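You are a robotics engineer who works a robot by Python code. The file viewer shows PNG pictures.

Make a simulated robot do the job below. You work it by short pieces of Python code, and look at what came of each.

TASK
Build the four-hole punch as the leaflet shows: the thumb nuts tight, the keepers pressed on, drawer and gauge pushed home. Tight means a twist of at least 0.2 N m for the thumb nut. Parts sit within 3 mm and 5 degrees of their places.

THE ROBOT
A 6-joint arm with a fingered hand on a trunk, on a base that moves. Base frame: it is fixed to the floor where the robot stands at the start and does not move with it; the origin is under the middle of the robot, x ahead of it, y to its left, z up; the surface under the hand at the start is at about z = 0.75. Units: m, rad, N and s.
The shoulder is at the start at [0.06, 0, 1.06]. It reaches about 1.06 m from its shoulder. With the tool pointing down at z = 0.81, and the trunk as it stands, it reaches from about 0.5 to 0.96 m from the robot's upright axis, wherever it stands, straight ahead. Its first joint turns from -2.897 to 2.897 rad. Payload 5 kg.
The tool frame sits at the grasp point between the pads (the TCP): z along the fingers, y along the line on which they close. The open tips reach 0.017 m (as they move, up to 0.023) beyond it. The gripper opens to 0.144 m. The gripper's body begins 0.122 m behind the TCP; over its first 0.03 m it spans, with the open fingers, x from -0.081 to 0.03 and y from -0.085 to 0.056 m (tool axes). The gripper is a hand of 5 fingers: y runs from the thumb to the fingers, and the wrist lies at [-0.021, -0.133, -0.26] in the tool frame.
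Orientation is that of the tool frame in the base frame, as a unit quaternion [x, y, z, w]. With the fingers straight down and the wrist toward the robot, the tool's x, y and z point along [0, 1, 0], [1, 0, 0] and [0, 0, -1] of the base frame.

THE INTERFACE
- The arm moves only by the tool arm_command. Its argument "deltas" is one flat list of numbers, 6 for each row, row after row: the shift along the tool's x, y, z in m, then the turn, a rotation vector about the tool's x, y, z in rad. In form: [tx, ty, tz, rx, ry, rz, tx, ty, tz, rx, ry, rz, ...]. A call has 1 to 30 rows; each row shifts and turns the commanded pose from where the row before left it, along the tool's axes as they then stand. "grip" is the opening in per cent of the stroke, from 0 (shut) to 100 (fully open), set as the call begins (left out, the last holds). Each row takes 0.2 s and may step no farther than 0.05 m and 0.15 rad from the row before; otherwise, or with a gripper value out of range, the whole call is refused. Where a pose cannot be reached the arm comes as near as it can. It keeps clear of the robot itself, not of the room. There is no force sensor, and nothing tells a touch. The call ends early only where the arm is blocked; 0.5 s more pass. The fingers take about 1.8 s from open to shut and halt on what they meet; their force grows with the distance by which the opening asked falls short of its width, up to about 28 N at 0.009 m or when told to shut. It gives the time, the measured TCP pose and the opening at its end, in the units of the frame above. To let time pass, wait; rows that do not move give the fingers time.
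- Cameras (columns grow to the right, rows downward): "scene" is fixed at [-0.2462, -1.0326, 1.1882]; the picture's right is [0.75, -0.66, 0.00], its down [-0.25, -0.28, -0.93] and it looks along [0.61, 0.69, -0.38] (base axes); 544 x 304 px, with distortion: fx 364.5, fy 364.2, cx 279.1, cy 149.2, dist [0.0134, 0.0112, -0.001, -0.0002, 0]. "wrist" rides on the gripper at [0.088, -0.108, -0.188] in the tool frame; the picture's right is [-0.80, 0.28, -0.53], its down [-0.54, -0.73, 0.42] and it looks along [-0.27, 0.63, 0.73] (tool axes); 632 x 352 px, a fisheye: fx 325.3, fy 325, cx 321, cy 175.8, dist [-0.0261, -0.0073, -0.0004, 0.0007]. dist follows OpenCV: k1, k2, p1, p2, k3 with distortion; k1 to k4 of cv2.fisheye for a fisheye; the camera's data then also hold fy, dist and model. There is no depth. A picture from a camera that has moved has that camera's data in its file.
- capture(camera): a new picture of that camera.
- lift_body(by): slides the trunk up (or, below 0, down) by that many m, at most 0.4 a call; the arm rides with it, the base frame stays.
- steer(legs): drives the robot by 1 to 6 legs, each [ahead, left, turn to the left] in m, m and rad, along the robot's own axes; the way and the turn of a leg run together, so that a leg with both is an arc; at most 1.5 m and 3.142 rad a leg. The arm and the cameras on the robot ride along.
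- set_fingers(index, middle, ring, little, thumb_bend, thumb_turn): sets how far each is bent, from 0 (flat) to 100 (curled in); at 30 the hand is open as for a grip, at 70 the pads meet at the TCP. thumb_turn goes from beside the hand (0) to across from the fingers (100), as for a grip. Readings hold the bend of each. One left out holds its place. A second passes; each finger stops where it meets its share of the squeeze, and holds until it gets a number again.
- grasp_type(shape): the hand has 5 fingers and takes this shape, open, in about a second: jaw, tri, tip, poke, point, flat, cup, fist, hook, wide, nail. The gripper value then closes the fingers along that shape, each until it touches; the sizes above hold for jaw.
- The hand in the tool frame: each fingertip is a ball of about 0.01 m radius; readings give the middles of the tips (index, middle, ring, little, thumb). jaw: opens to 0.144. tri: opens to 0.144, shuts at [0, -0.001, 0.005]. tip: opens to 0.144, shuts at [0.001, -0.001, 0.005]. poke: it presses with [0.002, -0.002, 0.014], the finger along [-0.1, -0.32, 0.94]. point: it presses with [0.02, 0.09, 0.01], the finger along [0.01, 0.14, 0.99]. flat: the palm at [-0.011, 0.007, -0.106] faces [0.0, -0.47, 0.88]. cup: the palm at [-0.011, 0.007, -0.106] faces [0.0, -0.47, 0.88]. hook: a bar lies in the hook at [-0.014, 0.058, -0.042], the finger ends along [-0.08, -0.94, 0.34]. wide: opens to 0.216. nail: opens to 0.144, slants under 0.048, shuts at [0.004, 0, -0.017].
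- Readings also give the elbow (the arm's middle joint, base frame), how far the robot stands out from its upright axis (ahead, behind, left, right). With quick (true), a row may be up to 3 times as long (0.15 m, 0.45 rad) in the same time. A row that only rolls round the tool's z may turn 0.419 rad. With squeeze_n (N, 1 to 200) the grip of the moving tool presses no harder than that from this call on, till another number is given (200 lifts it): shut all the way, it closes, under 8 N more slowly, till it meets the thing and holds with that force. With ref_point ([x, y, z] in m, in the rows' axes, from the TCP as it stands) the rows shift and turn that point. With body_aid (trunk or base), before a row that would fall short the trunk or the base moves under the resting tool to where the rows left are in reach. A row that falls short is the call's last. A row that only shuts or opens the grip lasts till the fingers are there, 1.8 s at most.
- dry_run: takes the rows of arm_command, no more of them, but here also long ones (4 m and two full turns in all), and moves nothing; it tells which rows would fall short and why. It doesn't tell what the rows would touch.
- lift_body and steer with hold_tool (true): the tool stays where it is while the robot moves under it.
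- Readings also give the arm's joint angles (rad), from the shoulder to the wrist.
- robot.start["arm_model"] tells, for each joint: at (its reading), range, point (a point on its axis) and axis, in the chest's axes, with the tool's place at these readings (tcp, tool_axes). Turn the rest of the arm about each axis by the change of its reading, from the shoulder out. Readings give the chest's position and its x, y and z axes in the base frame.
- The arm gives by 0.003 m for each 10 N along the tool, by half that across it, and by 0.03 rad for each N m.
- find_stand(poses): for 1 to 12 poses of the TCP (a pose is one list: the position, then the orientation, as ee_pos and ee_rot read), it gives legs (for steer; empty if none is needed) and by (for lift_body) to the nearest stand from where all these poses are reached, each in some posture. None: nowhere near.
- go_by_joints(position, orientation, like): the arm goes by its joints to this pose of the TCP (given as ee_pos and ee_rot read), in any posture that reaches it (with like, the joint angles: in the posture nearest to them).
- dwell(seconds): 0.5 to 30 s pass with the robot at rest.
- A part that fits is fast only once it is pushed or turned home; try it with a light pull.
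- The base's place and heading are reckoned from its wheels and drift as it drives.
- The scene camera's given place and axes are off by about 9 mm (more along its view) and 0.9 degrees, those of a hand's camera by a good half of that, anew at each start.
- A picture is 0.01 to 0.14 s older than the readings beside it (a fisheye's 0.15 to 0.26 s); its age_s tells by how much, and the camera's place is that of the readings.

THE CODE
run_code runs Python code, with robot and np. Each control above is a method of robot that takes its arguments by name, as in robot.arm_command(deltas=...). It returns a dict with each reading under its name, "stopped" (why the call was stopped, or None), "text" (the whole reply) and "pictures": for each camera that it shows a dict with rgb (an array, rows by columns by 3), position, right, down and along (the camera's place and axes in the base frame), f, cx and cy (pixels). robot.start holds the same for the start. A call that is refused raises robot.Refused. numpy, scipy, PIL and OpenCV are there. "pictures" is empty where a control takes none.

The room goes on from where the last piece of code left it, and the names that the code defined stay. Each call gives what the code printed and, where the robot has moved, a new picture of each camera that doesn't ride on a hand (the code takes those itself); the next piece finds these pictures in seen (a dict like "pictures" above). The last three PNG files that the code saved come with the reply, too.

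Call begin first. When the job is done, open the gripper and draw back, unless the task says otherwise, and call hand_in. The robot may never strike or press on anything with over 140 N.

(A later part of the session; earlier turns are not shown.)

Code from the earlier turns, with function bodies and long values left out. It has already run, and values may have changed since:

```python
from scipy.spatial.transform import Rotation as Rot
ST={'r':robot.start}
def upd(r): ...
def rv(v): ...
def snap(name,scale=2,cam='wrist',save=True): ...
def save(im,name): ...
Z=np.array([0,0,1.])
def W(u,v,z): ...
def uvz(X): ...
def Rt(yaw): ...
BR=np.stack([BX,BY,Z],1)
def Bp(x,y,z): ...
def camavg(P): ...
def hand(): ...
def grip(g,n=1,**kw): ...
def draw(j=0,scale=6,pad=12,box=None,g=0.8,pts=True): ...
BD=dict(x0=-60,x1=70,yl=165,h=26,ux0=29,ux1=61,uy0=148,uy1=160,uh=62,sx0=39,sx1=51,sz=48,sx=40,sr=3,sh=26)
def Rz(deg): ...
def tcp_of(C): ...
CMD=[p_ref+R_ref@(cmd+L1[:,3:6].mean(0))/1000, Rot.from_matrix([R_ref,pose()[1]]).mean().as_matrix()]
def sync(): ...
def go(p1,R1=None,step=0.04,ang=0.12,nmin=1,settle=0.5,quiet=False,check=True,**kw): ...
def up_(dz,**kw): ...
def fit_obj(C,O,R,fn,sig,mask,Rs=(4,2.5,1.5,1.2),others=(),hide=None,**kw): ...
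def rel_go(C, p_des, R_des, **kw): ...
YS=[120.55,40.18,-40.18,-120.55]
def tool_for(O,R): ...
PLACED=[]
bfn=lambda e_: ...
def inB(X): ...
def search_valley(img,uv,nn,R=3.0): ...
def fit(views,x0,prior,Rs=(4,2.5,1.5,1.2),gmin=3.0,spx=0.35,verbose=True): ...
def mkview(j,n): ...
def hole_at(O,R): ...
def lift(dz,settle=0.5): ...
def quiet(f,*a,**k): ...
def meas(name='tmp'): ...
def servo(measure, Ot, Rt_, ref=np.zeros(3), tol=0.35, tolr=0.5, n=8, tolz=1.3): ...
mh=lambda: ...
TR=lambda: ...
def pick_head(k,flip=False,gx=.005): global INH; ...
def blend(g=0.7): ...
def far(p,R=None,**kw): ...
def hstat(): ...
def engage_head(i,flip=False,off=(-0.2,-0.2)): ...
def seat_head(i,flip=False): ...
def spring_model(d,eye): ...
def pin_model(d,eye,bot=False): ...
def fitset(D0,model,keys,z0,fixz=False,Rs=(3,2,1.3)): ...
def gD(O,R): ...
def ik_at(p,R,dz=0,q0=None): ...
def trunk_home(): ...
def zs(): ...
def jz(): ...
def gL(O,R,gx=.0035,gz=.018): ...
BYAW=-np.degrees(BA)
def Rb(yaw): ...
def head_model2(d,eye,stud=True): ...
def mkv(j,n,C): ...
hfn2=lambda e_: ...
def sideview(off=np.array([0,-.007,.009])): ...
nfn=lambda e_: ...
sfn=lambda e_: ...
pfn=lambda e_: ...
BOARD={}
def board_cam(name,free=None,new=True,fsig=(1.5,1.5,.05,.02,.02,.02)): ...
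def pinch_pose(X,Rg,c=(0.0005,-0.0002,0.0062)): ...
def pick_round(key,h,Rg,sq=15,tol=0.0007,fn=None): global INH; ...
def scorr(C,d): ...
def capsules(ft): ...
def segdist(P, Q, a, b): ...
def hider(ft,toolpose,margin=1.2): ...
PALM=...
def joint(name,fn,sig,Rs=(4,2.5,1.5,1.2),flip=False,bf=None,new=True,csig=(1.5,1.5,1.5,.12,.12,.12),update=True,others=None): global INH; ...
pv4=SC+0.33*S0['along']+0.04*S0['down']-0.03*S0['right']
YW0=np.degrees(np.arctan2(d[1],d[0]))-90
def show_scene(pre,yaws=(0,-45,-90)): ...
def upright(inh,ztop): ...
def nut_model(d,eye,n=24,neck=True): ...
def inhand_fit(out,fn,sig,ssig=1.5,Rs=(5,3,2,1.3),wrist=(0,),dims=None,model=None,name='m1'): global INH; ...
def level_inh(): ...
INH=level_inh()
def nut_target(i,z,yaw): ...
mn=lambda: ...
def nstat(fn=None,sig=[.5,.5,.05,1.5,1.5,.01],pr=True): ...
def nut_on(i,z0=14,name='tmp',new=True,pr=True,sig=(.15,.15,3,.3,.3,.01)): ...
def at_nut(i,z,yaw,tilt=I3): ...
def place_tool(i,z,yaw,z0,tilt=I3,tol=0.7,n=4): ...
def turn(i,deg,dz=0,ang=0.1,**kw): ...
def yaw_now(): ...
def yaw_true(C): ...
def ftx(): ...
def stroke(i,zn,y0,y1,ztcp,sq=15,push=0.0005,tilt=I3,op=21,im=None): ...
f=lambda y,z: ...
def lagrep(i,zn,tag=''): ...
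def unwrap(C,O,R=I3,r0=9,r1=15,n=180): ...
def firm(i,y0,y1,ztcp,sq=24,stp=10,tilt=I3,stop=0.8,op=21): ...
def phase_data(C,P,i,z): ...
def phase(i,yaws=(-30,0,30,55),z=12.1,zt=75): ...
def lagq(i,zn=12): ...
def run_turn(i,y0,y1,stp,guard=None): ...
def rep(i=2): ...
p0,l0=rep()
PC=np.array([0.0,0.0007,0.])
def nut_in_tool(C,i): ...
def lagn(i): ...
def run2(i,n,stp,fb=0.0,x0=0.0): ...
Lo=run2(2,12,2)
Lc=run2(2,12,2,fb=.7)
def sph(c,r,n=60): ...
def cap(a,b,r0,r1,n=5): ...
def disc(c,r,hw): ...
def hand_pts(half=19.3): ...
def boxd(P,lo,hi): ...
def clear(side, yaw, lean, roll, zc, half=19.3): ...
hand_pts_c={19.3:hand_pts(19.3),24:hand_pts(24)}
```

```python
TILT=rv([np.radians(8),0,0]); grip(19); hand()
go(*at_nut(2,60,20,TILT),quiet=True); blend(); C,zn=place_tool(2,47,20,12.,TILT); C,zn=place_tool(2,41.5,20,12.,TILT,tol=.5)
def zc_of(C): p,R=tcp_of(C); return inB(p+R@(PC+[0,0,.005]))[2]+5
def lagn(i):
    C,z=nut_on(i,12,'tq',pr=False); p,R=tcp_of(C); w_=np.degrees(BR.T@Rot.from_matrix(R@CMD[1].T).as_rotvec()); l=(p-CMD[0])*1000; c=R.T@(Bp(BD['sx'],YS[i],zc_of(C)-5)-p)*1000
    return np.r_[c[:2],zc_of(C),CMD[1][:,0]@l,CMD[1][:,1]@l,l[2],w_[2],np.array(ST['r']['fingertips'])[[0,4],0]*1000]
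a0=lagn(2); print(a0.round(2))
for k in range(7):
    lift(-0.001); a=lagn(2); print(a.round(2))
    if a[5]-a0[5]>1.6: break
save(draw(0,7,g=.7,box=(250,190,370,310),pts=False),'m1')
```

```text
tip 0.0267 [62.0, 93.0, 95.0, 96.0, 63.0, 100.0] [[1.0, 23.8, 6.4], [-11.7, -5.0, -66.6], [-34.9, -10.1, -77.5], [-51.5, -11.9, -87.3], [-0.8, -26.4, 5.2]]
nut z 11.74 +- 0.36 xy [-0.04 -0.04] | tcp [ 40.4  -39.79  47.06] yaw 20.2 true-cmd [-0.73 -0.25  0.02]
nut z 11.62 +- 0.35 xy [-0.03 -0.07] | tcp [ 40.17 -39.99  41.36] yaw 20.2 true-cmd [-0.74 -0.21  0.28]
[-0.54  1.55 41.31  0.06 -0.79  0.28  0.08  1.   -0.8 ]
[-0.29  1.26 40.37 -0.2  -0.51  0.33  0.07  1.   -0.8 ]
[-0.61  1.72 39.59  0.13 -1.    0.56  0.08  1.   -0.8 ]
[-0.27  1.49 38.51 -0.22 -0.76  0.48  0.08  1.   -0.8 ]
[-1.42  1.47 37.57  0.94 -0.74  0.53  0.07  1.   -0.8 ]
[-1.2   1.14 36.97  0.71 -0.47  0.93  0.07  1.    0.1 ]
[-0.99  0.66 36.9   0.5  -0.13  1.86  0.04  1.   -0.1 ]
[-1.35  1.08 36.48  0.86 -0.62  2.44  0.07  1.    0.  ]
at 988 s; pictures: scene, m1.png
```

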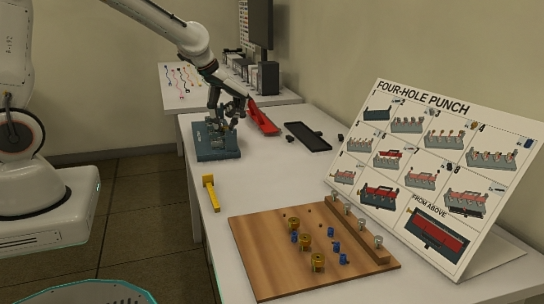

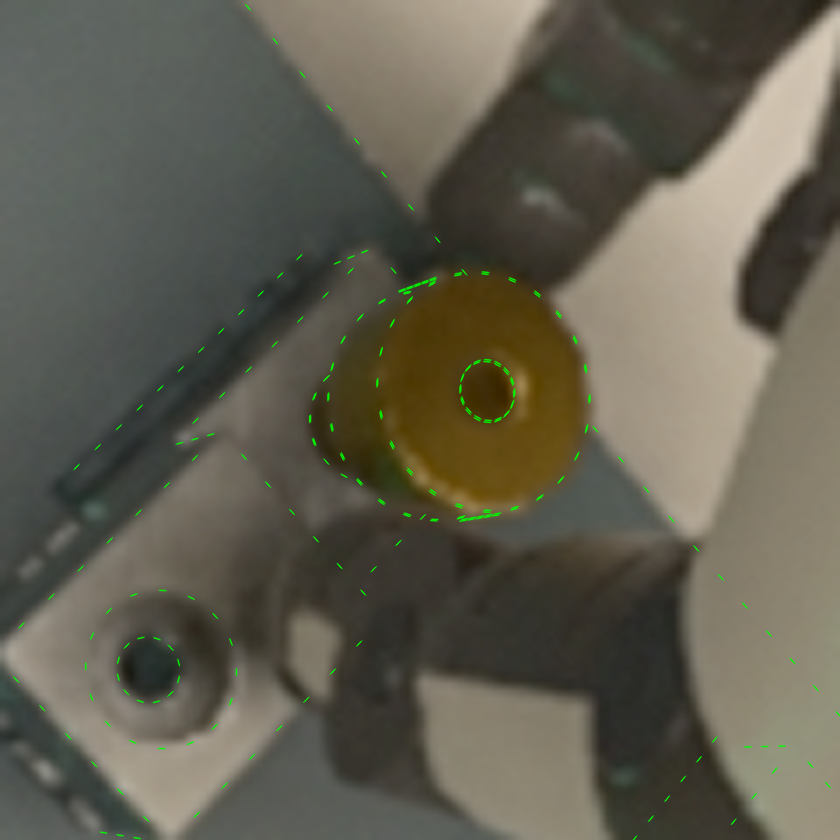

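```python
def run2(i,n,stp,fb=0.0,x0=0.0,zmax=None):
    L=[]; dx=0; dz=0
    for k in range(n):
        c=CMD[0]+CMD[1]@(PC+[0,0,.005]); R=Rz(-stp)@CMD[1]
        quiet(go,c-R@(PC+[0,0,.005])+R[:,0]*dx/1000+Z*dz/1000,R,ang=.05,quiet=True); a=lagn(i); L.append(a); dx=fb*(a[0]-x0)
        dz=-min(max(a[2]-zmax,0),1.5) if zmax is not None and a[5]<7 else 0
        if abs(a[0])>4 or a[2]>42: print('guard'); break
    return np.array(L)
lift(0.0008); grip(0,squeeze_n=200); upd(robot.dwell(seconds=.5)); print('shut',lagn(2).round(2))
Lc=run2(2,12,3,fb=.7,zmax=38.3); print(Lc.round(2)); save(draw(0,7,g=.7,box=(250,190,370,310),pts=False),'m1')
grip(19); upd(robot.dwell(seconds=.5)); print('open',lagn(2).round(2)); lift(0.006); print('free',lagn(2).round(2))
```

```text
shut [-0.33  1.2  37.41 -0.16 -0.75  2.57 -0.05  1.1   1.  ]
[[-0.43  1.41 37.43 -0.05 -0.93  2.59 -0.13  2.1   0.4 ]
 [-0.34  1.22 37.35  0.16 -0.7   2.51  0.32  2.1  -0.6 ]
 [-0.24  1.34 37.43  0.31 -0.84  2.59  0.48  2.1  -0.6 ]
 [-0.11  1.41 37.49  0.35 -0.94  2.65  0.58  0.9  -0.6 ]
 [ 0.5   1.16 37.69 -0.18 -0.72  2.85  0.75  0.9   0.2 ]
 [ 0.16  1.14 37.78 -0.18 -0.75  2.94  0.57  0.9  -0.6 ]
 [ 0.18  0.84 37.83 -0.26 -0.44  3.    0.53  0.9  -0.6 ]
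 [ 0.29  0.84 37.82 -0.5  -0.43  2.98  0.35  0.9  -0.6 ]
 [ 0.06  0.92 37.93 -0.47 -0.52  3.09  0.57  0.9  -0.6 ]
 [ 0.25  1.04 38.02 -0.69 -0.63  3.19  0.73  0.9   0.2 ]
 [ 0.33  0.99 37.92 -0.94 -0.56  3.09  0.61  0.9   0.2 ]
 [ 0.25  1.01 37.87 -1.09 -0.52  3.03  0.81  0.9   0.1 ]]
open [-0.41  1.49 36.48 -0.41 -0.79  1.64 -0.16 -0.3   0.7 ]
free [-1.35  1.3  41.78  0.52 -0.5   0.95 -0.17 -0.1   0.5 ]
at 1008 s; pictures: scene, m1.png
```

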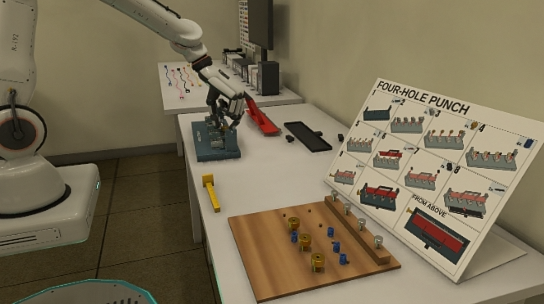

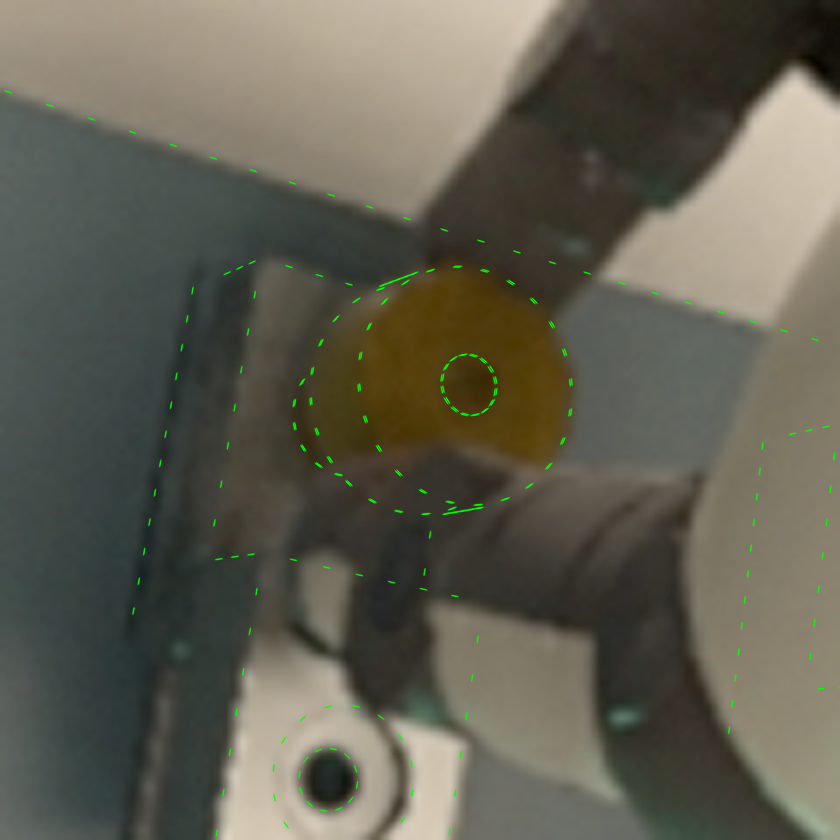

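```python
import inspect, time
lift(0.012); blend(.8); up_(0.03); trunk_home()
print(inB(CMD[0]), TR())
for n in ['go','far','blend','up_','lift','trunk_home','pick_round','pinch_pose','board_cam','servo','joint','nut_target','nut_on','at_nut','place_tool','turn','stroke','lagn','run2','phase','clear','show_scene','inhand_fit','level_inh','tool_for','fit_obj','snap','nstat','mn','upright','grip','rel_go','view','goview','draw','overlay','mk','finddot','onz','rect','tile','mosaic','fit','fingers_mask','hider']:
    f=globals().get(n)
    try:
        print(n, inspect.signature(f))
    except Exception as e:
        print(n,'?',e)
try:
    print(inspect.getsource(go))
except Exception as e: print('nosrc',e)
```

```text
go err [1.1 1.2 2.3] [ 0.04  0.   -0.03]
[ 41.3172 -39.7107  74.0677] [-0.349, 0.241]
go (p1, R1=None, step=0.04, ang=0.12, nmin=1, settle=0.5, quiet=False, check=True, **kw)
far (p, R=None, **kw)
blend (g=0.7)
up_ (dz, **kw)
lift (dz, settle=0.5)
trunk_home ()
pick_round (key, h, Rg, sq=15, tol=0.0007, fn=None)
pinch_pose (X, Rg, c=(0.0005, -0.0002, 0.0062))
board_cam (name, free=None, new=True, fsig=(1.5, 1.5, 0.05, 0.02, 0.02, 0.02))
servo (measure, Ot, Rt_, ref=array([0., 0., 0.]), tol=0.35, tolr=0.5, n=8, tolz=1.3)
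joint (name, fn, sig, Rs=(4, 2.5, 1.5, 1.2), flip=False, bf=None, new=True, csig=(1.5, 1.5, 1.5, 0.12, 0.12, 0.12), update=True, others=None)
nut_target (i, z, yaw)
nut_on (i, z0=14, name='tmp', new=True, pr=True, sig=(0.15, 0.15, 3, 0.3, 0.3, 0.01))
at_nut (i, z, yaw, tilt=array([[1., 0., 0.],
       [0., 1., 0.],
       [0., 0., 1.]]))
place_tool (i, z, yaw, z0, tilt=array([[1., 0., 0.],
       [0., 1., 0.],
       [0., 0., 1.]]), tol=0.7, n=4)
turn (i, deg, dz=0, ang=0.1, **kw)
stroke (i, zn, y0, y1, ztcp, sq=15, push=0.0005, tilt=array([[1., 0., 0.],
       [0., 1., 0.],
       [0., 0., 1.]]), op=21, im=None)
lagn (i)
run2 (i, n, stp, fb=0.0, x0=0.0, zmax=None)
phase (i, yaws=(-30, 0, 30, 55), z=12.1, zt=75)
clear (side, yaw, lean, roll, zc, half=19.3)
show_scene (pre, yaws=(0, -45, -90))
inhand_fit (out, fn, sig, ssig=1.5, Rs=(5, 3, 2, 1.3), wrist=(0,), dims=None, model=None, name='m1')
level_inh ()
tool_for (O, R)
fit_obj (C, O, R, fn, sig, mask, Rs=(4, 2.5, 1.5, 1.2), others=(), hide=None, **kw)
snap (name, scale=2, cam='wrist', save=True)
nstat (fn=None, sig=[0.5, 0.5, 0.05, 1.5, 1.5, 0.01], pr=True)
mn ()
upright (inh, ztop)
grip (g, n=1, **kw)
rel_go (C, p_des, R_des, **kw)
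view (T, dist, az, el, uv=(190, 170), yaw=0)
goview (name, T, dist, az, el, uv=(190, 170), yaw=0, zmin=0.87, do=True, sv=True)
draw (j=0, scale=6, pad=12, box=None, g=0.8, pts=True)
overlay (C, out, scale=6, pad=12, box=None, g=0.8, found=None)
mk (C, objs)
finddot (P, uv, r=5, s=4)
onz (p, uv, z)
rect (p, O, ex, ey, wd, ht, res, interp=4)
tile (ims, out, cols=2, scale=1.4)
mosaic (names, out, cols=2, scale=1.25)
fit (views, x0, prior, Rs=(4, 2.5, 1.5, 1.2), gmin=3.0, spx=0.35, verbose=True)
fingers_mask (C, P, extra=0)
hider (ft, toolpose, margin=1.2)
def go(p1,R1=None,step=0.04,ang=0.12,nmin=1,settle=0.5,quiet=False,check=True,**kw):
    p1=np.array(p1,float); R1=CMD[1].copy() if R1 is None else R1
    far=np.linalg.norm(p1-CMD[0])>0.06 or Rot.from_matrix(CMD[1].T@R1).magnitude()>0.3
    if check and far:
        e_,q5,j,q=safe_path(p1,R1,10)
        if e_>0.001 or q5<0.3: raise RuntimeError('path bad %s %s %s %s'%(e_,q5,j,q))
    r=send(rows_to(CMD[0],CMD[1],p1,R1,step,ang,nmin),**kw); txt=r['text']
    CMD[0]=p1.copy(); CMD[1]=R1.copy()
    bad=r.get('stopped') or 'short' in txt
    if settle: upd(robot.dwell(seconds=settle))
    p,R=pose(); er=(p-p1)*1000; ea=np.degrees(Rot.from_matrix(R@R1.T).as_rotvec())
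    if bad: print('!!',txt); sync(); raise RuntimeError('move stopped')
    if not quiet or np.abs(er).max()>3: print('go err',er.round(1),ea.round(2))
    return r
at 1012 s; pictures: scene
```

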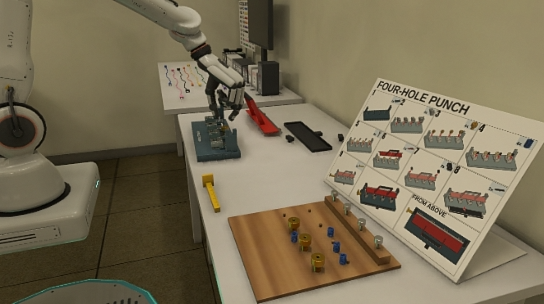

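```python
for k,(O,R,fn) in BOARD.items(): print(k,np.round(uvz(O)*1000,1))
print(TILT, BYAW)
```

```text
S0 [ 483.3 -503.6  761.6]
P0 [ 539.7 -405.9  801.2]
N1 [ 418.1 -465.1  760.5]
S1 [ 472.4 -550.8  761.6]
P1 [ 539.2 -466.3  801.2]
N2 [ 417.7 -525.5  760.5]
S2 [ 467.6 -585.2  761.6]
P2 [ 538.6 -526.7  801.2]
N3 [ 417.1 -585.9  760.5]
S3 [ 407.5 -495.5  761.6]
P3 [ 538.  -587.   801.2]
[[ 1.      0.      0.    ]
 [ 0.      0.9903 -0.1392]
 [ 0.      0.1392  0.9903]] -26.945075984942786
at 1012 s; pictures: none, as the robot has not moved
```

```python
def to_board(key,Rg,h,op,dz=0.05):
    up_(0.95-CMD[0][2],quiet=True) if CMD[0][2]<0.94 else None
    far(W(0.38,-0.2,0.95),Rg,quiet=True); grip(op)
    O=BOARD[key][0]; pg,_=pinch_pose(O+Z*h,Rg)
    far(np.r_[pg[:2],0.90],Rg,quiet=True); far(pg+Z*dz,Rg)
to_board('N1',Rt(-30),0.022,24)
C,O2,R2=board_cam('t1','N1'); save(draw(0,3,box=(100,60,500,340)),'m1'); hand()
```

```text
go err [-0.3  0.2  1.9] [-0.11 -0.04 -0.28]
fit n [280] med|r| [0.21]
cam [ 1.93  0.97 -0.54 -0.02  0.    0.01] [0.15 0.15 0.19] obj [0.14 0.02 0.  ]
tip 0.0339 [60.0, 93.0, 95.0, 96.0, 60.0, 100.0] [[0.0, 27.4, 5.7], [-11.6, -5.9, -65.6], [-34.6, -9.8, -79.4], [-50.0, -12.2, -88.7], [0.4, -27.2, 4.4]]
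at 1022 s; pictures: scene, m1.png
```

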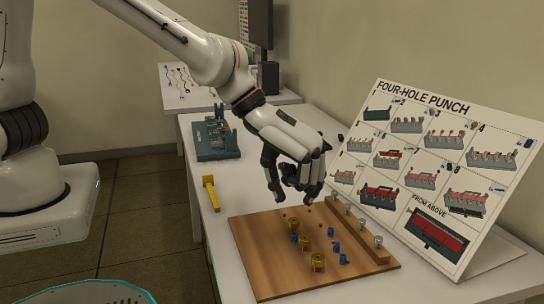

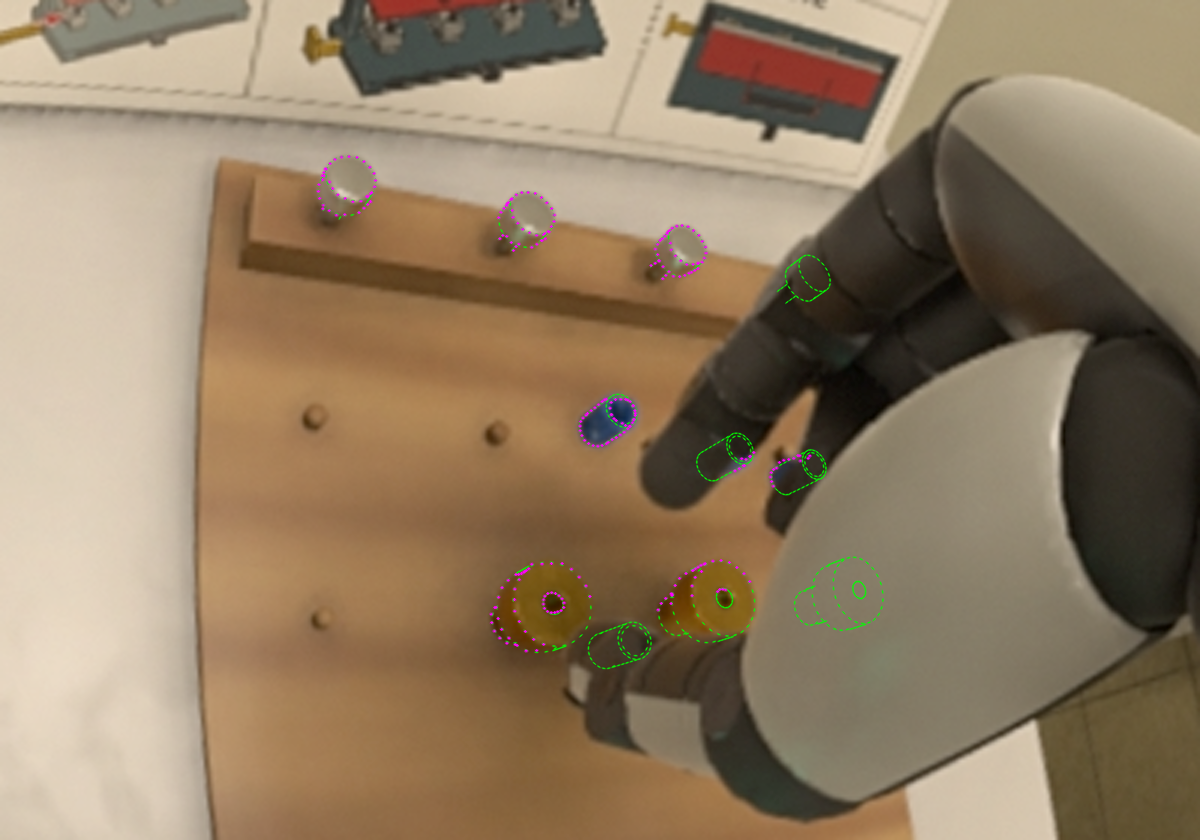

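```python
pick_round('N1',0.022,Rt(-30),sq=15)
```

```text
fit n [279] med|r| [0.21]
cam [ 1.92  0.92 -0.57 -0.02 -0.    0.03] [0.15 0.15 0.19] obj [ 0.19 -0.01  0.  ]
d [  0.8   -0.02 -10.95]
d [ -0.55  -0.17 -12.11]
fit n [234] med|r| [0.18]
cam [ 1.67  1.44  0.01 -0.    0.1   0.12] [0.11 0.14 0.18] obj [-0.18  0.17  0.  ]
before [-0.32 -0.84 28.28]
tip 0.0185 [65.0, 100.0, 100.0, 100.0, 64.0, 100.0] [[0.3, 17.2, 6.3], [-11.7, -4.5, -81.9], [-36.1, -9.0, -91.8], [-51.9, -8.0, -99.4], [-0.5, -20.8, 4.4]]
fit n [188] med|r| [0.18]
cam [ 1.72  1.37 -0.12  0.    0.09  0.12] [0.13 0.15 0.22] obj [0.04 0.77 0.  ]
after [ 0.22 -1.29 28.06] axis [-0.004   0.0131 -0.9999]
at 1028 s; pictures: scene, m1.png
```

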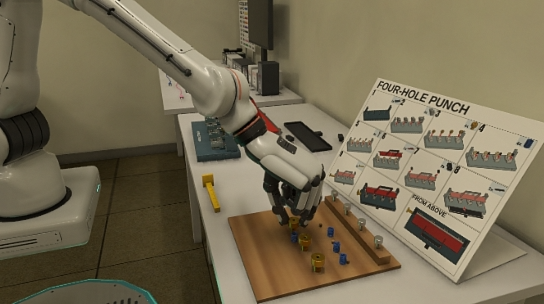

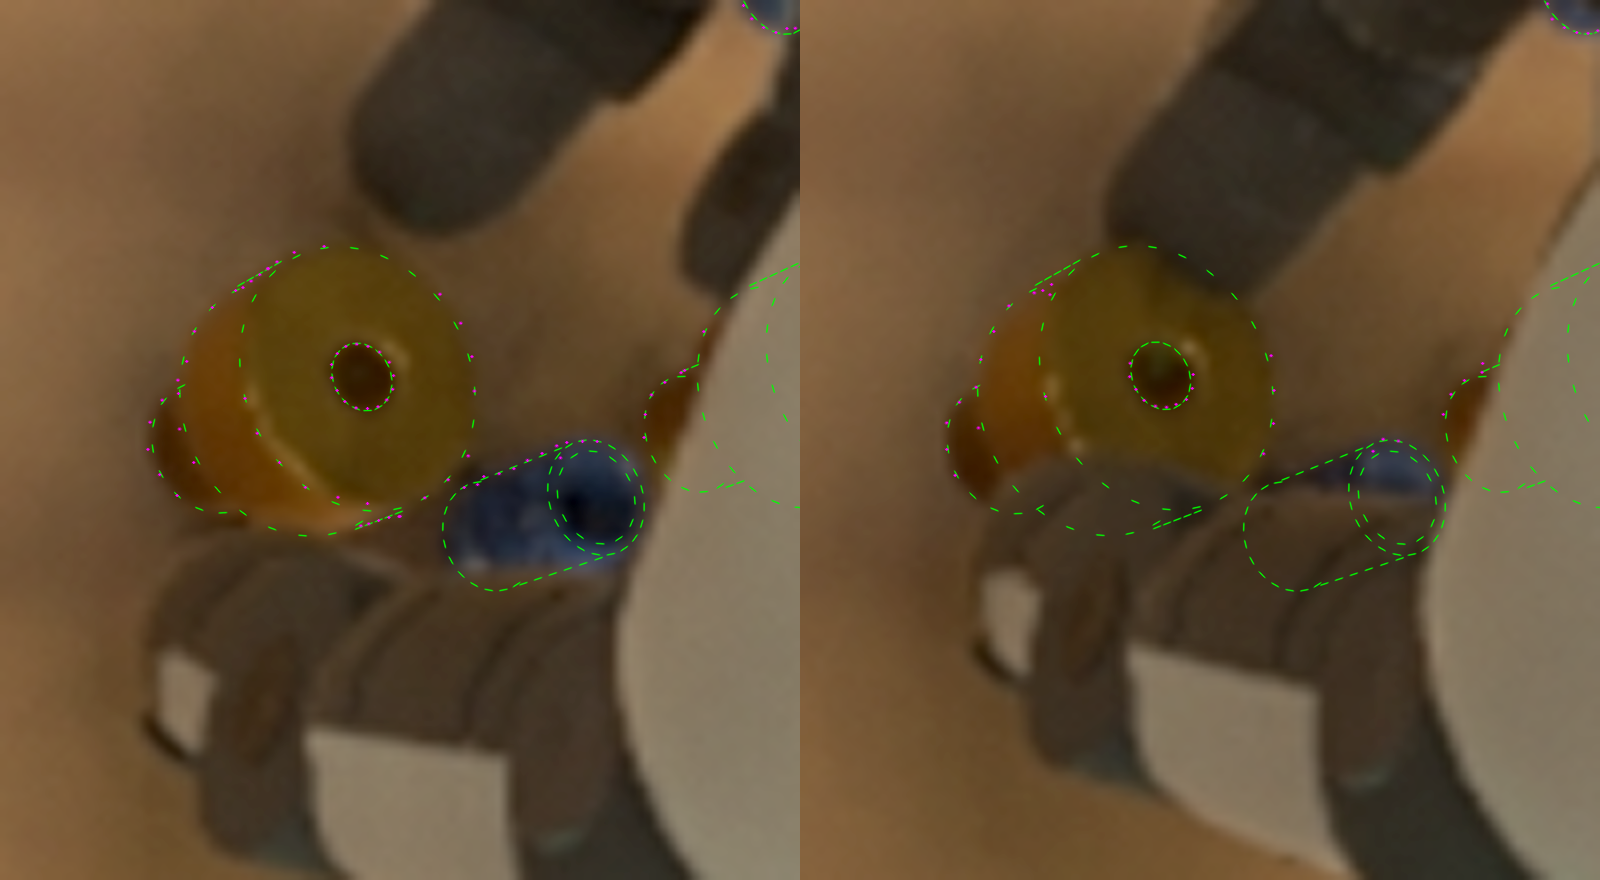

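```python
del BOARD['N1']
lift(0.015); blend(.7); up_(0.04,quiet=True); trunk_home()
def inh_wrist(fn,sig,name='t4'):
    global INH
    P=snap(name,save=False); C=camavg(P); p,R=tcp_of(C)
    O,Rn,x,sd=fit_obj(C,p+R@INH[0],R@INH[1],fn,sig,PALM,hide=hider(P['rd']['fingertips'],tcp_of))
    INH=(R.T@(O-p),R.T@Rn); print('in tool',(INH[0]*1000).round(2),INH[1][:,2].round(3),x.round(2),sd.round(2))
inh_wrist(nfn,[1,1,.3,2,2,.01]); save(draw(0,8,box=(270,200,370,310)),'m1'); hand()
print(uvz(pv4),YW0)
```

```text
fit n [43] med|r| [0.26]
in tool [ 0.14 -1.36 28.  ] [-0.004  0.015 -1.   ] [-0.12  0.01  0.06  0.11  0.06  0.  ] [0.24 0.31 0.29 0.58 0.53 0.01]
tip 0.0185 [65.0, 100.0, 100.0, 100.0, 64.0, 100.0] [[0.3, 17.2, 6.3], [-11.7, -3.9, -83.0], [-34.8, -6.7, -92.8], [-51.1, -8.2, -99.9], [-0.5, -20.8, 4.4]]
[ 0.247  -0.7591  1.0273] -35.53804223561711
at 1032 s; pictures: scene, m1.png
```

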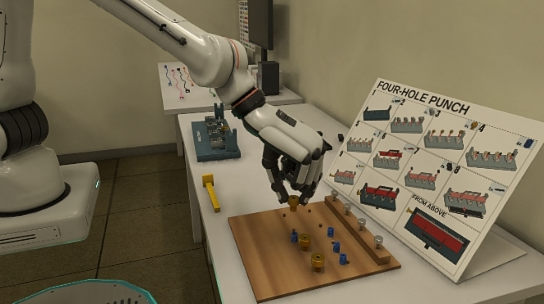

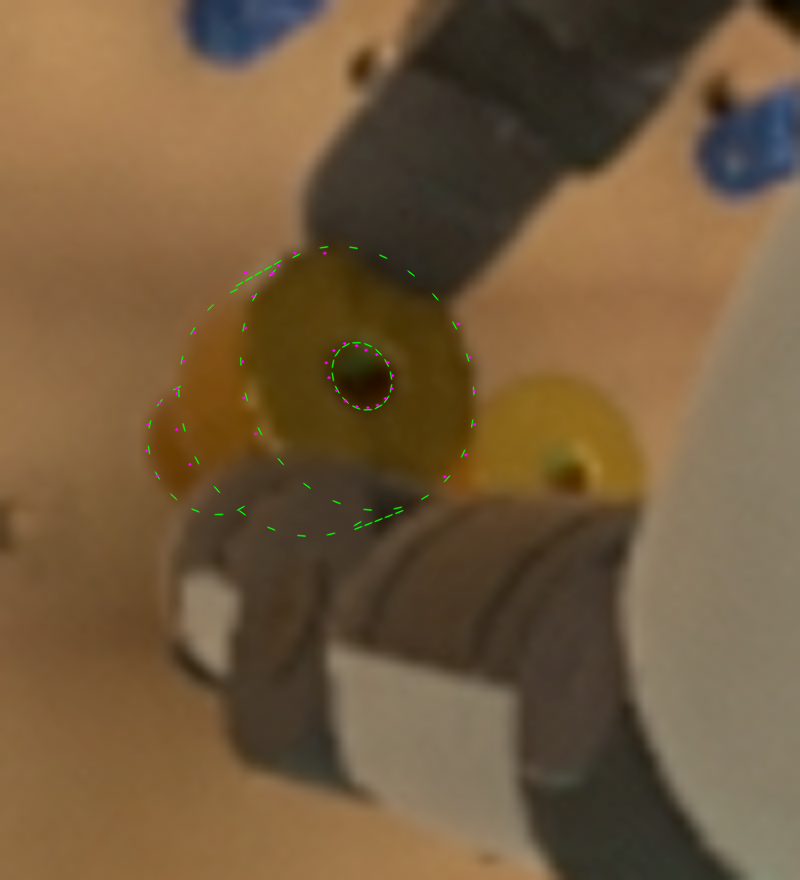

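```python
INH=level_inh()
up_(0.95-CMD[0][2],quiet=True); far(W(0.38,-0.2,0.95),Rb(0),quiet=True)
i=1
p,R=tool_for(*nut_target(i,70,20)); far(np.r_[p[:2],0.93],R,quiet=True); far(p,R)
C,O2,R2=joint('tmp',nfn,[.03,.03,.03,.03,.03,.01],update=False)
p,R=tool_for(*nut_target(i,36,20)); rel_go(C,p,R,step=.01)
C,O2,R2=servo(mn,*nut_target(i,29.5,20)); save(draw(0,5,box=(200,150,420,330)),'m1')
```

```text
go err [1.  3.7 1.8] [-0.03 -0.11 -0.11]
go err [ 0.6 -3.4  0.3] [-0.02  0.05  0.05]
fit n [427] med|r| [0.16]
cam corr [ 0.83  0.13 -0.78 -0.01 -0.09  0.12] sd [0.1  0.08 0.1 ]
in tool [ 0.16 -1.36 28.01] axis [-0.004  0.015 -1.   ] | on base [42.77 37.84 70.07] [ -0.09   0.   110.15] sd [0.03 0.03 0.03 0.03 0.03 0.01]
go err [-0.6  1.2 -1.1] [-0.14  0.07  0.09]
 servo err [ 0.85 -1.58 -5.68] [ 0.08  0.06 -0.14]
 servo err [-0.43 -0.19  0.54] [ 0.08  0.07 -0.13]
 servo err [ 0.02  0.48 -0.41] [ 0.05  0.05 -0.12]
 servo err [-0.13  0.24 -0.77] [ 0.05  0.04 -0.13]
at 1047 s; pictures: scene, m1.png
```

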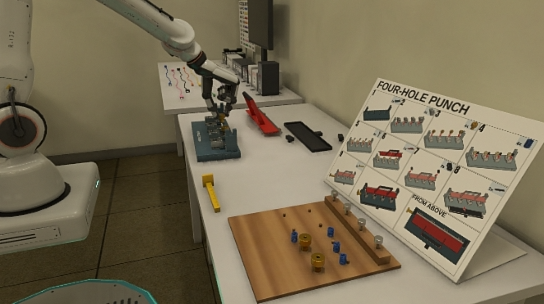

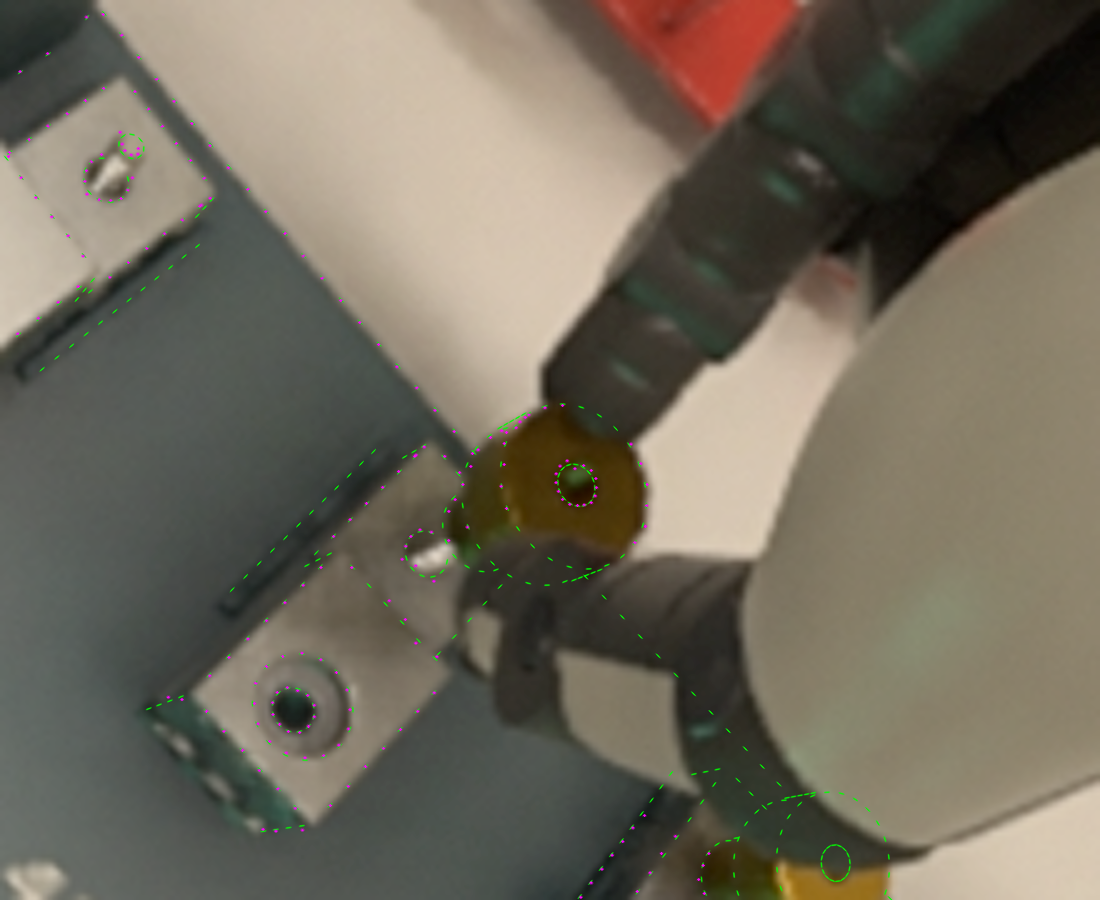

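```python
C,o,l0=nstat()
for dz in [-3,-2.5,-2.5,-3,-2.5,-1.2]:
    lift(dz/1000); C,o,l=nstat()
    if l[2]-l0[2]>1.5: print('resist'); break
save(draw(0,5,box=(200,150,420,330)),'m1')
```

```text
rigid [41.3  39.97 30.28] fit [41.64 39.41 30.29] axis [-0.014  0.011] true-cmd [-0.26  0.73 -0.29] jz -106.0 [  0.5  17.3   5.7   0.5 -21.3   3.6]
rigid [41.31 40.26 27.29] fit [41.68 39.72 27.29] axis [-0.013  0.011] true-cmd [-0.25  1.02 -0.29] jz -105.1 [  0.5  17.3   5.7   0.5 -21.3   3.6]
rigid [41.66 40.29 25.12] fit [42.07 39.93 25.12] axis [-0.003  0.01 ] true-cmd [0.06 1.03 0.04] jz -102.5 [  1.2  18.6   5.6   0.5 -21.3   3.6]
rigid [41.26 40.36 22.17] fit [41.7  39.86 22.17] axis [-0.004  0.015] true-cmd [-0.31  1.11 -0.41] jz -105.9 [  1.2  18.6   5.6   0.5 -21.3   3.6]
rigid [41.55 39.92 19.55] fit [41.86 39.58 19.55] axis [0.001 0.01 ] true-cmd [-0.03  0.67 -0.03] jz -105.1 [  1.2  18.6   5.6   0.5 -21.3   3.6]
rigid [41.25 40.11 16.93] fit [41.67 39.85 16.93] axis [-0.003  0.007] true-cmd [-0.34  0.87 -0.15] jz -104.2 [  1.2  18.6   5.6   0.5 -21.3   3.6]
rigid [41.24 39.97 15.62] fit [41.29 39.85 15.62] axis [ 0.    -0.004] true-cmd [-0.36  0.71 -0.26] jz -106.0 [  0.5  16.8   6.5   0.5 -21.3   3.6]
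at 1054 s; pictures: scene, m1.png
```

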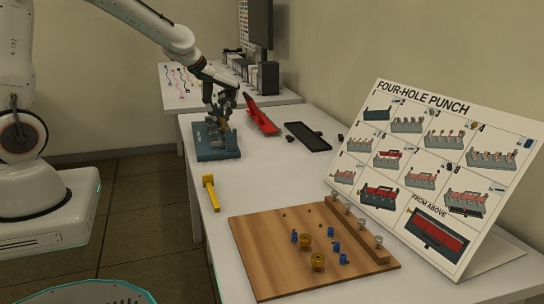

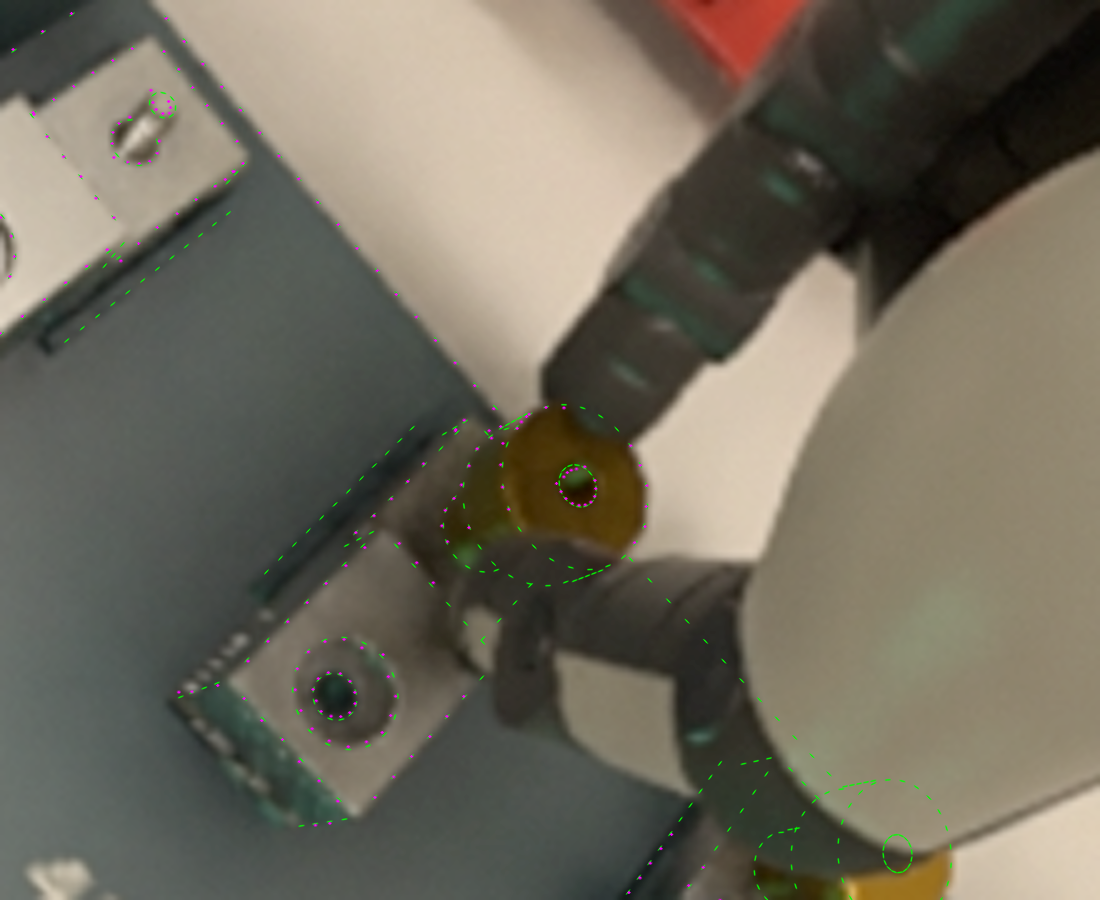

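```python
i=1
turn(i,-110,ang=.1); C,zn=nut_on(i,15.5); grip(21); upd(robot.dwell(seconds=.5)); blend(.6); C,zn=nut_on(i,15.5)
for k in range(4):
    zn=stroke(i,zn,60,-90,44-0.3*k-0.3); blend(.6)
C,zn=nut_on(i,zn); save(draw(0,5,box=(200,150,420,330)),'m1')
```

```text
go err [-3.3  1.   0.6] [-0.42  0.05 -0.12]
nut z 16.05 +- 0.31 xy [ 0.06 -0.03] | tcp [42.12 39.7  42.99] yaw -90.3 true-cmd [-1.05 -0.89 -0.91]
nut z 16.11 +- 0.3 xy [-0.03  0.04] | tcp [43.86 40.69 43.05] yaw -90.1 true-cmd [ 0.47 -0.72 -1.43]
go err [-3.5 -1.  -0.7] [ 0.15  0.14 -0.27]
z start 15.48 (tcp 43.9) end 15.55 | yaw held -90.42 free -90.14 back -0.27 deg = -0.16 Nm [[1.4, 17.1, 5.3], [0.5, -21.2, 3.4]] [[1.4, 17.1, 5.3], [0.5, -20.6, 4.1]] [-0.002  0.     0.    -0.001 -0.003  0.007  0.   ]
z start 15.13 (tcp 43.5) end 15.35 | yaw held -90.29 free -90.25 back -0.04 deg = -0.02 Nm [[0.6, 19.4, 5.9], [0.3, -20.0, 3.8]] [[1.7, 17.6, 5.9], [1.5, -20.0, 4.3]] [-0.002  0.     0.     0.     0.     0.     0.   ]
go err [-4.6 -1.4  1.2] [-0.16 -0.22 -0.18]
go err [-3.8 -1.  -0.9] [-0.23  0.2  -0.39]
z start 14.62 (tcp 42.6) end 14.79 | yaw held -90.17 free -90.10 back -0.08 deg = -0.04 Nm [[0.6, 19.8, 6.3], [0.3, -21.0, 3.8]] [[2.4, 18.1, 5.3], [0.7, -19.7, 4.4]] [-0.002  0.     0.     0.004 -0.001  0.     0.006]
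z start 14.41 (tcp 42.5) end 14.59 | yaw held -90.21 free -90.02 back -0.19 deg = -0.11 Nm [[1.0, 21.4, 5.6], [0.2, -19.9, 3.6]] [[0.7, 17.4, 4.5], [0.8, -20.6, 4.0]] [-0.002  0.002  0.    -0.002  0.001  0.004  0.003]
nut z 14.64 +- 0.32 xy [-0.04  0.06] | tcp [41.55 37.86 42.32] yaw -90.0 true-cmd [ 0.69 -1.89 -0.6 ]
at 1127 s; pictures: scene, m1.png
```

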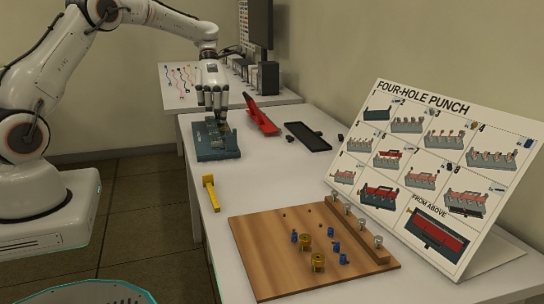

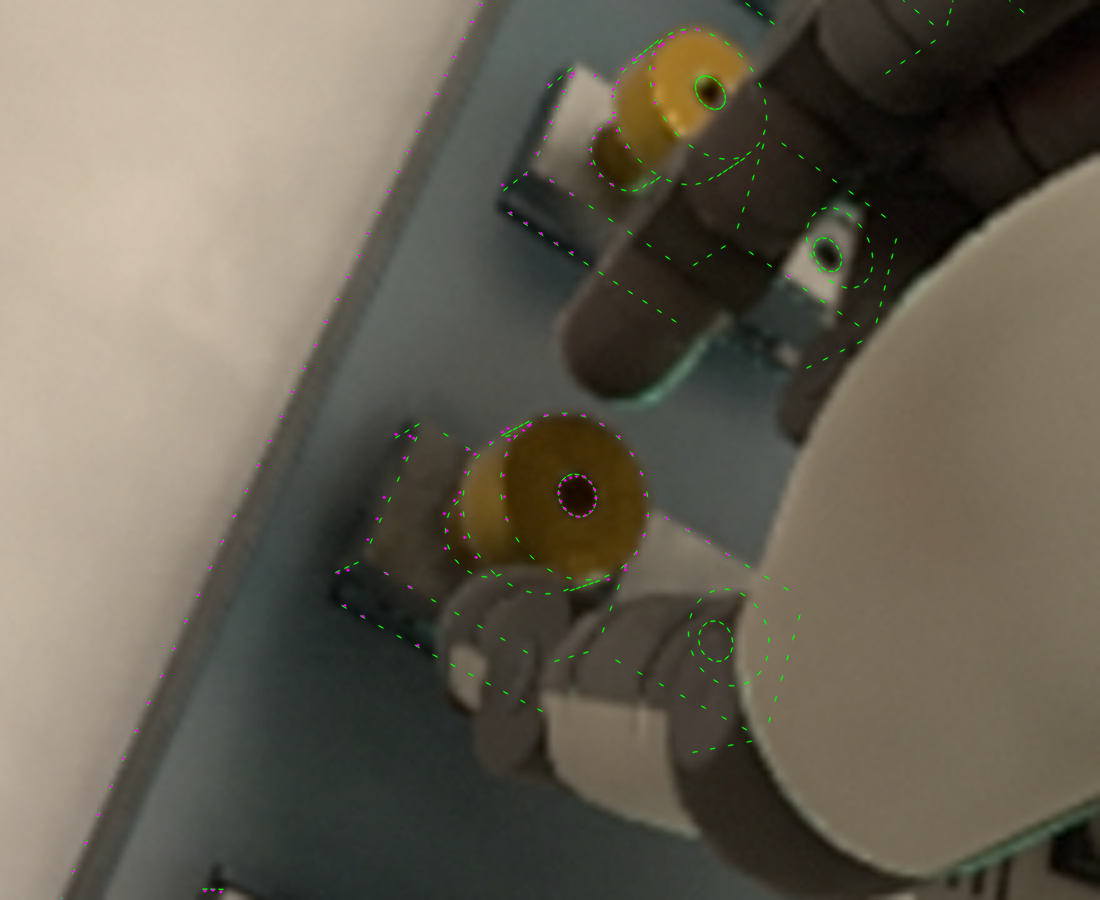

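```python
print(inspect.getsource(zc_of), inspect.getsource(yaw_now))
go(*at_nut(i,42,-90,TILT),quiet=True); blend(.5)
for k in range(4):
    zn=stroke(i,zn,60,-90,39.6-0.2*k,tilt=TILT,op=20,push=0); blend(.6)
C,zn=nut_on(i,zn); save(draw(0,5,box=(200,150,420,330)),'m1')
```

```text
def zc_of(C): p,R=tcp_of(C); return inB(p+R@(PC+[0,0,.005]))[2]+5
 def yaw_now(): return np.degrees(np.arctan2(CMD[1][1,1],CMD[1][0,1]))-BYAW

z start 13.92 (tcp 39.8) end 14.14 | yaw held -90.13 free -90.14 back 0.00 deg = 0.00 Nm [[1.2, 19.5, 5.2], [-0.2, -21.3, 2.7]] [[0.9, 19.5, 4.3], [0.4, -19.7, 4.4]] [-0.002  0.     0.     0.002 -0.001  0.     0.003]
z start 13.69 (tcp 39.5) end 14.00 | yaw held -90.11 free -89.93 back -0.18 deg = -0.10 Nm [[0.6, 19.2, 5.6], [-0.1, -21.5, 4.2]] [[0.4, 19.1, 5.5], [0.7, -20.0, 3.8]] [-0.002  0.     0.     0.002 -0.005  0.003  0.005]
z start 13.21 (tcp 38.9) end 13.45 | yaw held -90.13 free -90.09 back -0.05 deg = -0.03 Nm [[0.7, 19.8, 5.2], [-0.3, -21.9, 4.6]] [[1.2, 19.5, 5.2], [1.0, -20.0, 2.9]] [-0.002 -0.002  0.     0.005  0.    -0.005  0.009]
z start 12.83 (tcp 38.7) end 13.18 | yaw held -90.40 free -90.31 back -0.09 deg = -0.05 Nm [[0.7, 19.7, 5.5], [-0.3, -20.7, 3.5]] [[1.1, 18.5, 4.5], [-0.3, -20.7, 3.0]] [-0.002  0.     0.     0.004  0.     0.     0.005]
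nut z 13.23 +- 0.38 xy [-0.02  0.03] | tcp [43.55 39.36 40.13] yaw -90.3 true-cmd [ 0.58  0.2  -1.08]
at 1188 s; pictures: scene, m1.png
```

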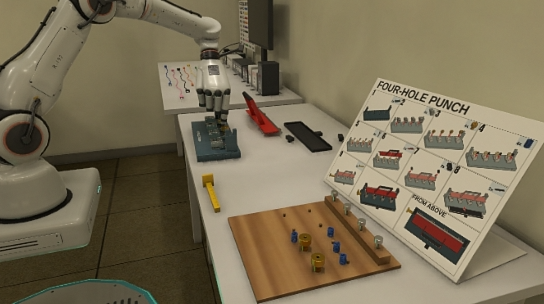

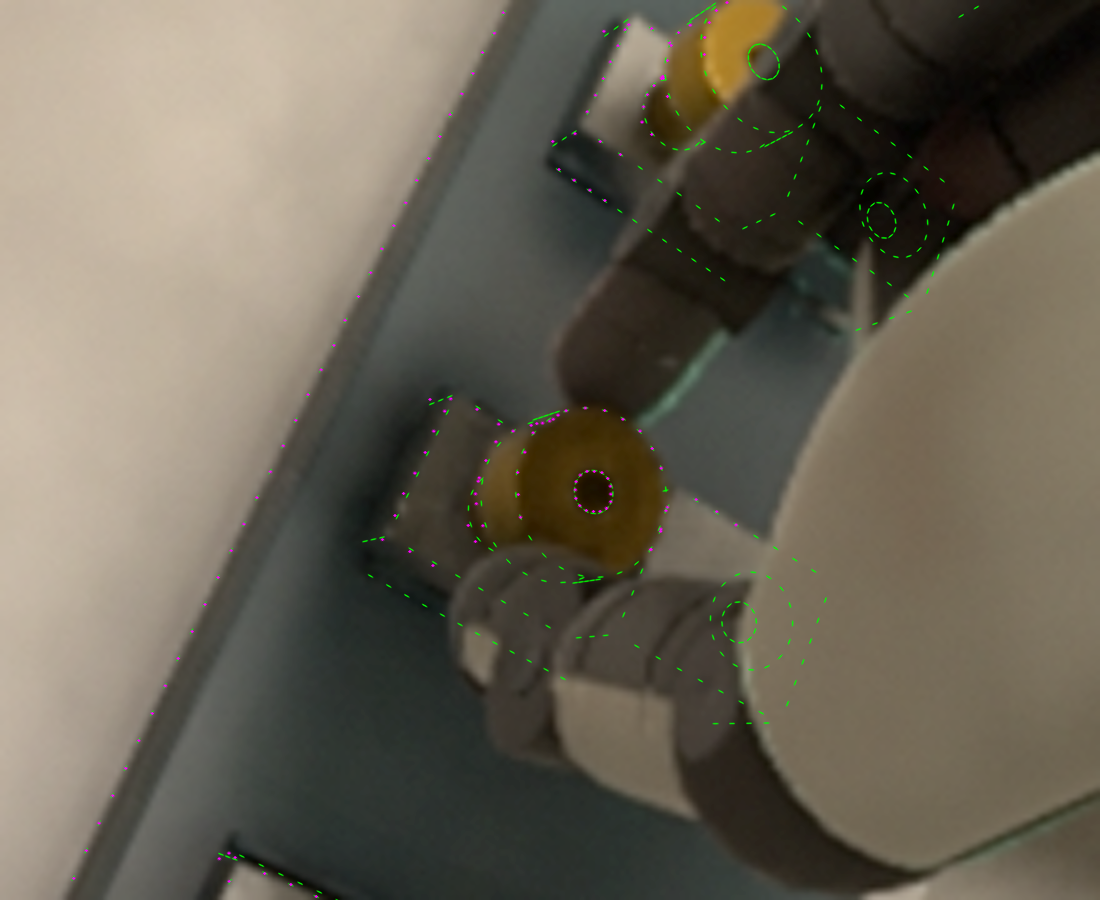

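```python
np.set_printoptions(linewidth=160,suppress=True,precision=2)
def regrip(i,y0,zc,tilt=TILT,sq=200,z0=12.2):
    turn(i,y0-yaw_now(),ang=.15); C,zn=quiet(place_tool,i,zc,y0,z0,tilt,tol=.7,n=4); a0=lagn(i); grip(0,squeeze_n=sq); a=lagn(i); print('zn',round(zn,2),'\nfree',a0,'\nheld',a); return a0
def run3(i,n,stp,a0,fb=.7,zmax=38.3,lim=.45):
    L=[]; dx=0; dz=0
    for k in range(n):
        c=CMD[0]+CMD[1]@(PC+[0,0,.005]); R=Rz(-stp)@CMD[1]
        quiet(go,c-R@(PC+[0,0,.005])+R[:,0]*dx/1000+Z*dz/1000,R,ang=.06,quiet=True); a=lagn(i); L.append(np.r_[yaw_now(),a]); dx=fb*a[0]
        dz=-min(max(a[2]-zmax,0),1.5) if zmax is not None and a[5]<7 else 0
        if abs(a[0])>3.5 or a[2]>42: print('guard'); break
        if a[6]-a0[6]>lim: print('tight?'); break
    L=np.array(L); print(L); return L
a0=regrip(1,60,38.5); L=run3(1,15,10,a0,zmax=39.3)
```

```text
zn 12.43 
free [ 0.13  1.   38.71  1.54 -0.84 -2.12 -0.15 -0.1   0.2 ] 
held [ 0.78  1.25 37.99  0.88 -1.   -2.83 -0.19  2.4  -1.9 ]
tight?
[[50.    0.3   0.94 38.36  1.16 -1.   -2.47  0.28  4.4  -0.9 ]
 [40.    0.65  0.34 38.05  0.41 -0.62 -2.78  0.06  1.1   5.3 ]
 [30.   -0.17  0.41 37.96  0.5  -0.81 -2.87  0.17  1.1   4.2 ]
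 [20.   -1.23  0.91 38.06  1.44 -1.38 -2.77  0.3   1.    0.9 ]]
at 1202 s; pictures: scene
```

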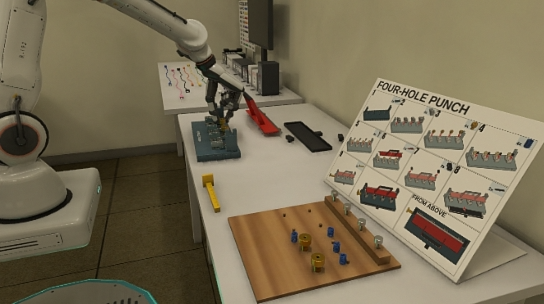

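```python
a0[6]=0.15
L=run3(1,12,5,a0,zmax=39,lim=.5); save(draw(0,6,box=(240,170,400,320)),'m1')
```

```text
[[ 15.    -1.52   0.76  38.16   1.57  -1.27  -2.68   0.05   1.     0.2 ]
 [ 10.    -0.84   0.76  38.17   1.82  -1.23  -2.66   0.09   1.     0.4 ]
 [  5.    -0.36   0.6   38.17   1.77  -1.18  -2.65   0.09   0.7    2.2 ]
 [  0.    -0.19   0.68  38.44   1.71  -1.41  -2.38   0.18   1.     1.7 ]
 [ -5.    -0.49   0.89  38.47   1.98  -1.75  -2.36   0.27   1.     1.  ]
 [-10.    -0.     0.73  38.57   1.68  -1.71  -2.26   0.13   1.     1.  ]
 [-15.    -0.41   0.3   38.15   1.89  -1.37  -2.68   0.19   0.9    0.6 ]
 [-20.    -0.27   0.25  38.52   1.89  -1.48  -2.3    0.12   0.9    0.5 ]
 [-25.    -0.33   0.28  38.3    1.92  -1.6   -2.52   0.24   0.9    0.5 ]
 [-30.    -0.38   0.23  38.28   1.96  -1.71  -2.55   0.18   0.9    0.5 ]
 [-35.    -0.37   0.13  37.94   1.98  -1.68  -2.88   0.17   0.9    0.5 ]
 [-40.    -0.22  -0.01  37.91   1.85  -1.67  -2.91   0.29   0.9    0.5 ]]
at 1216 s; pictures: scene, m1.png
```

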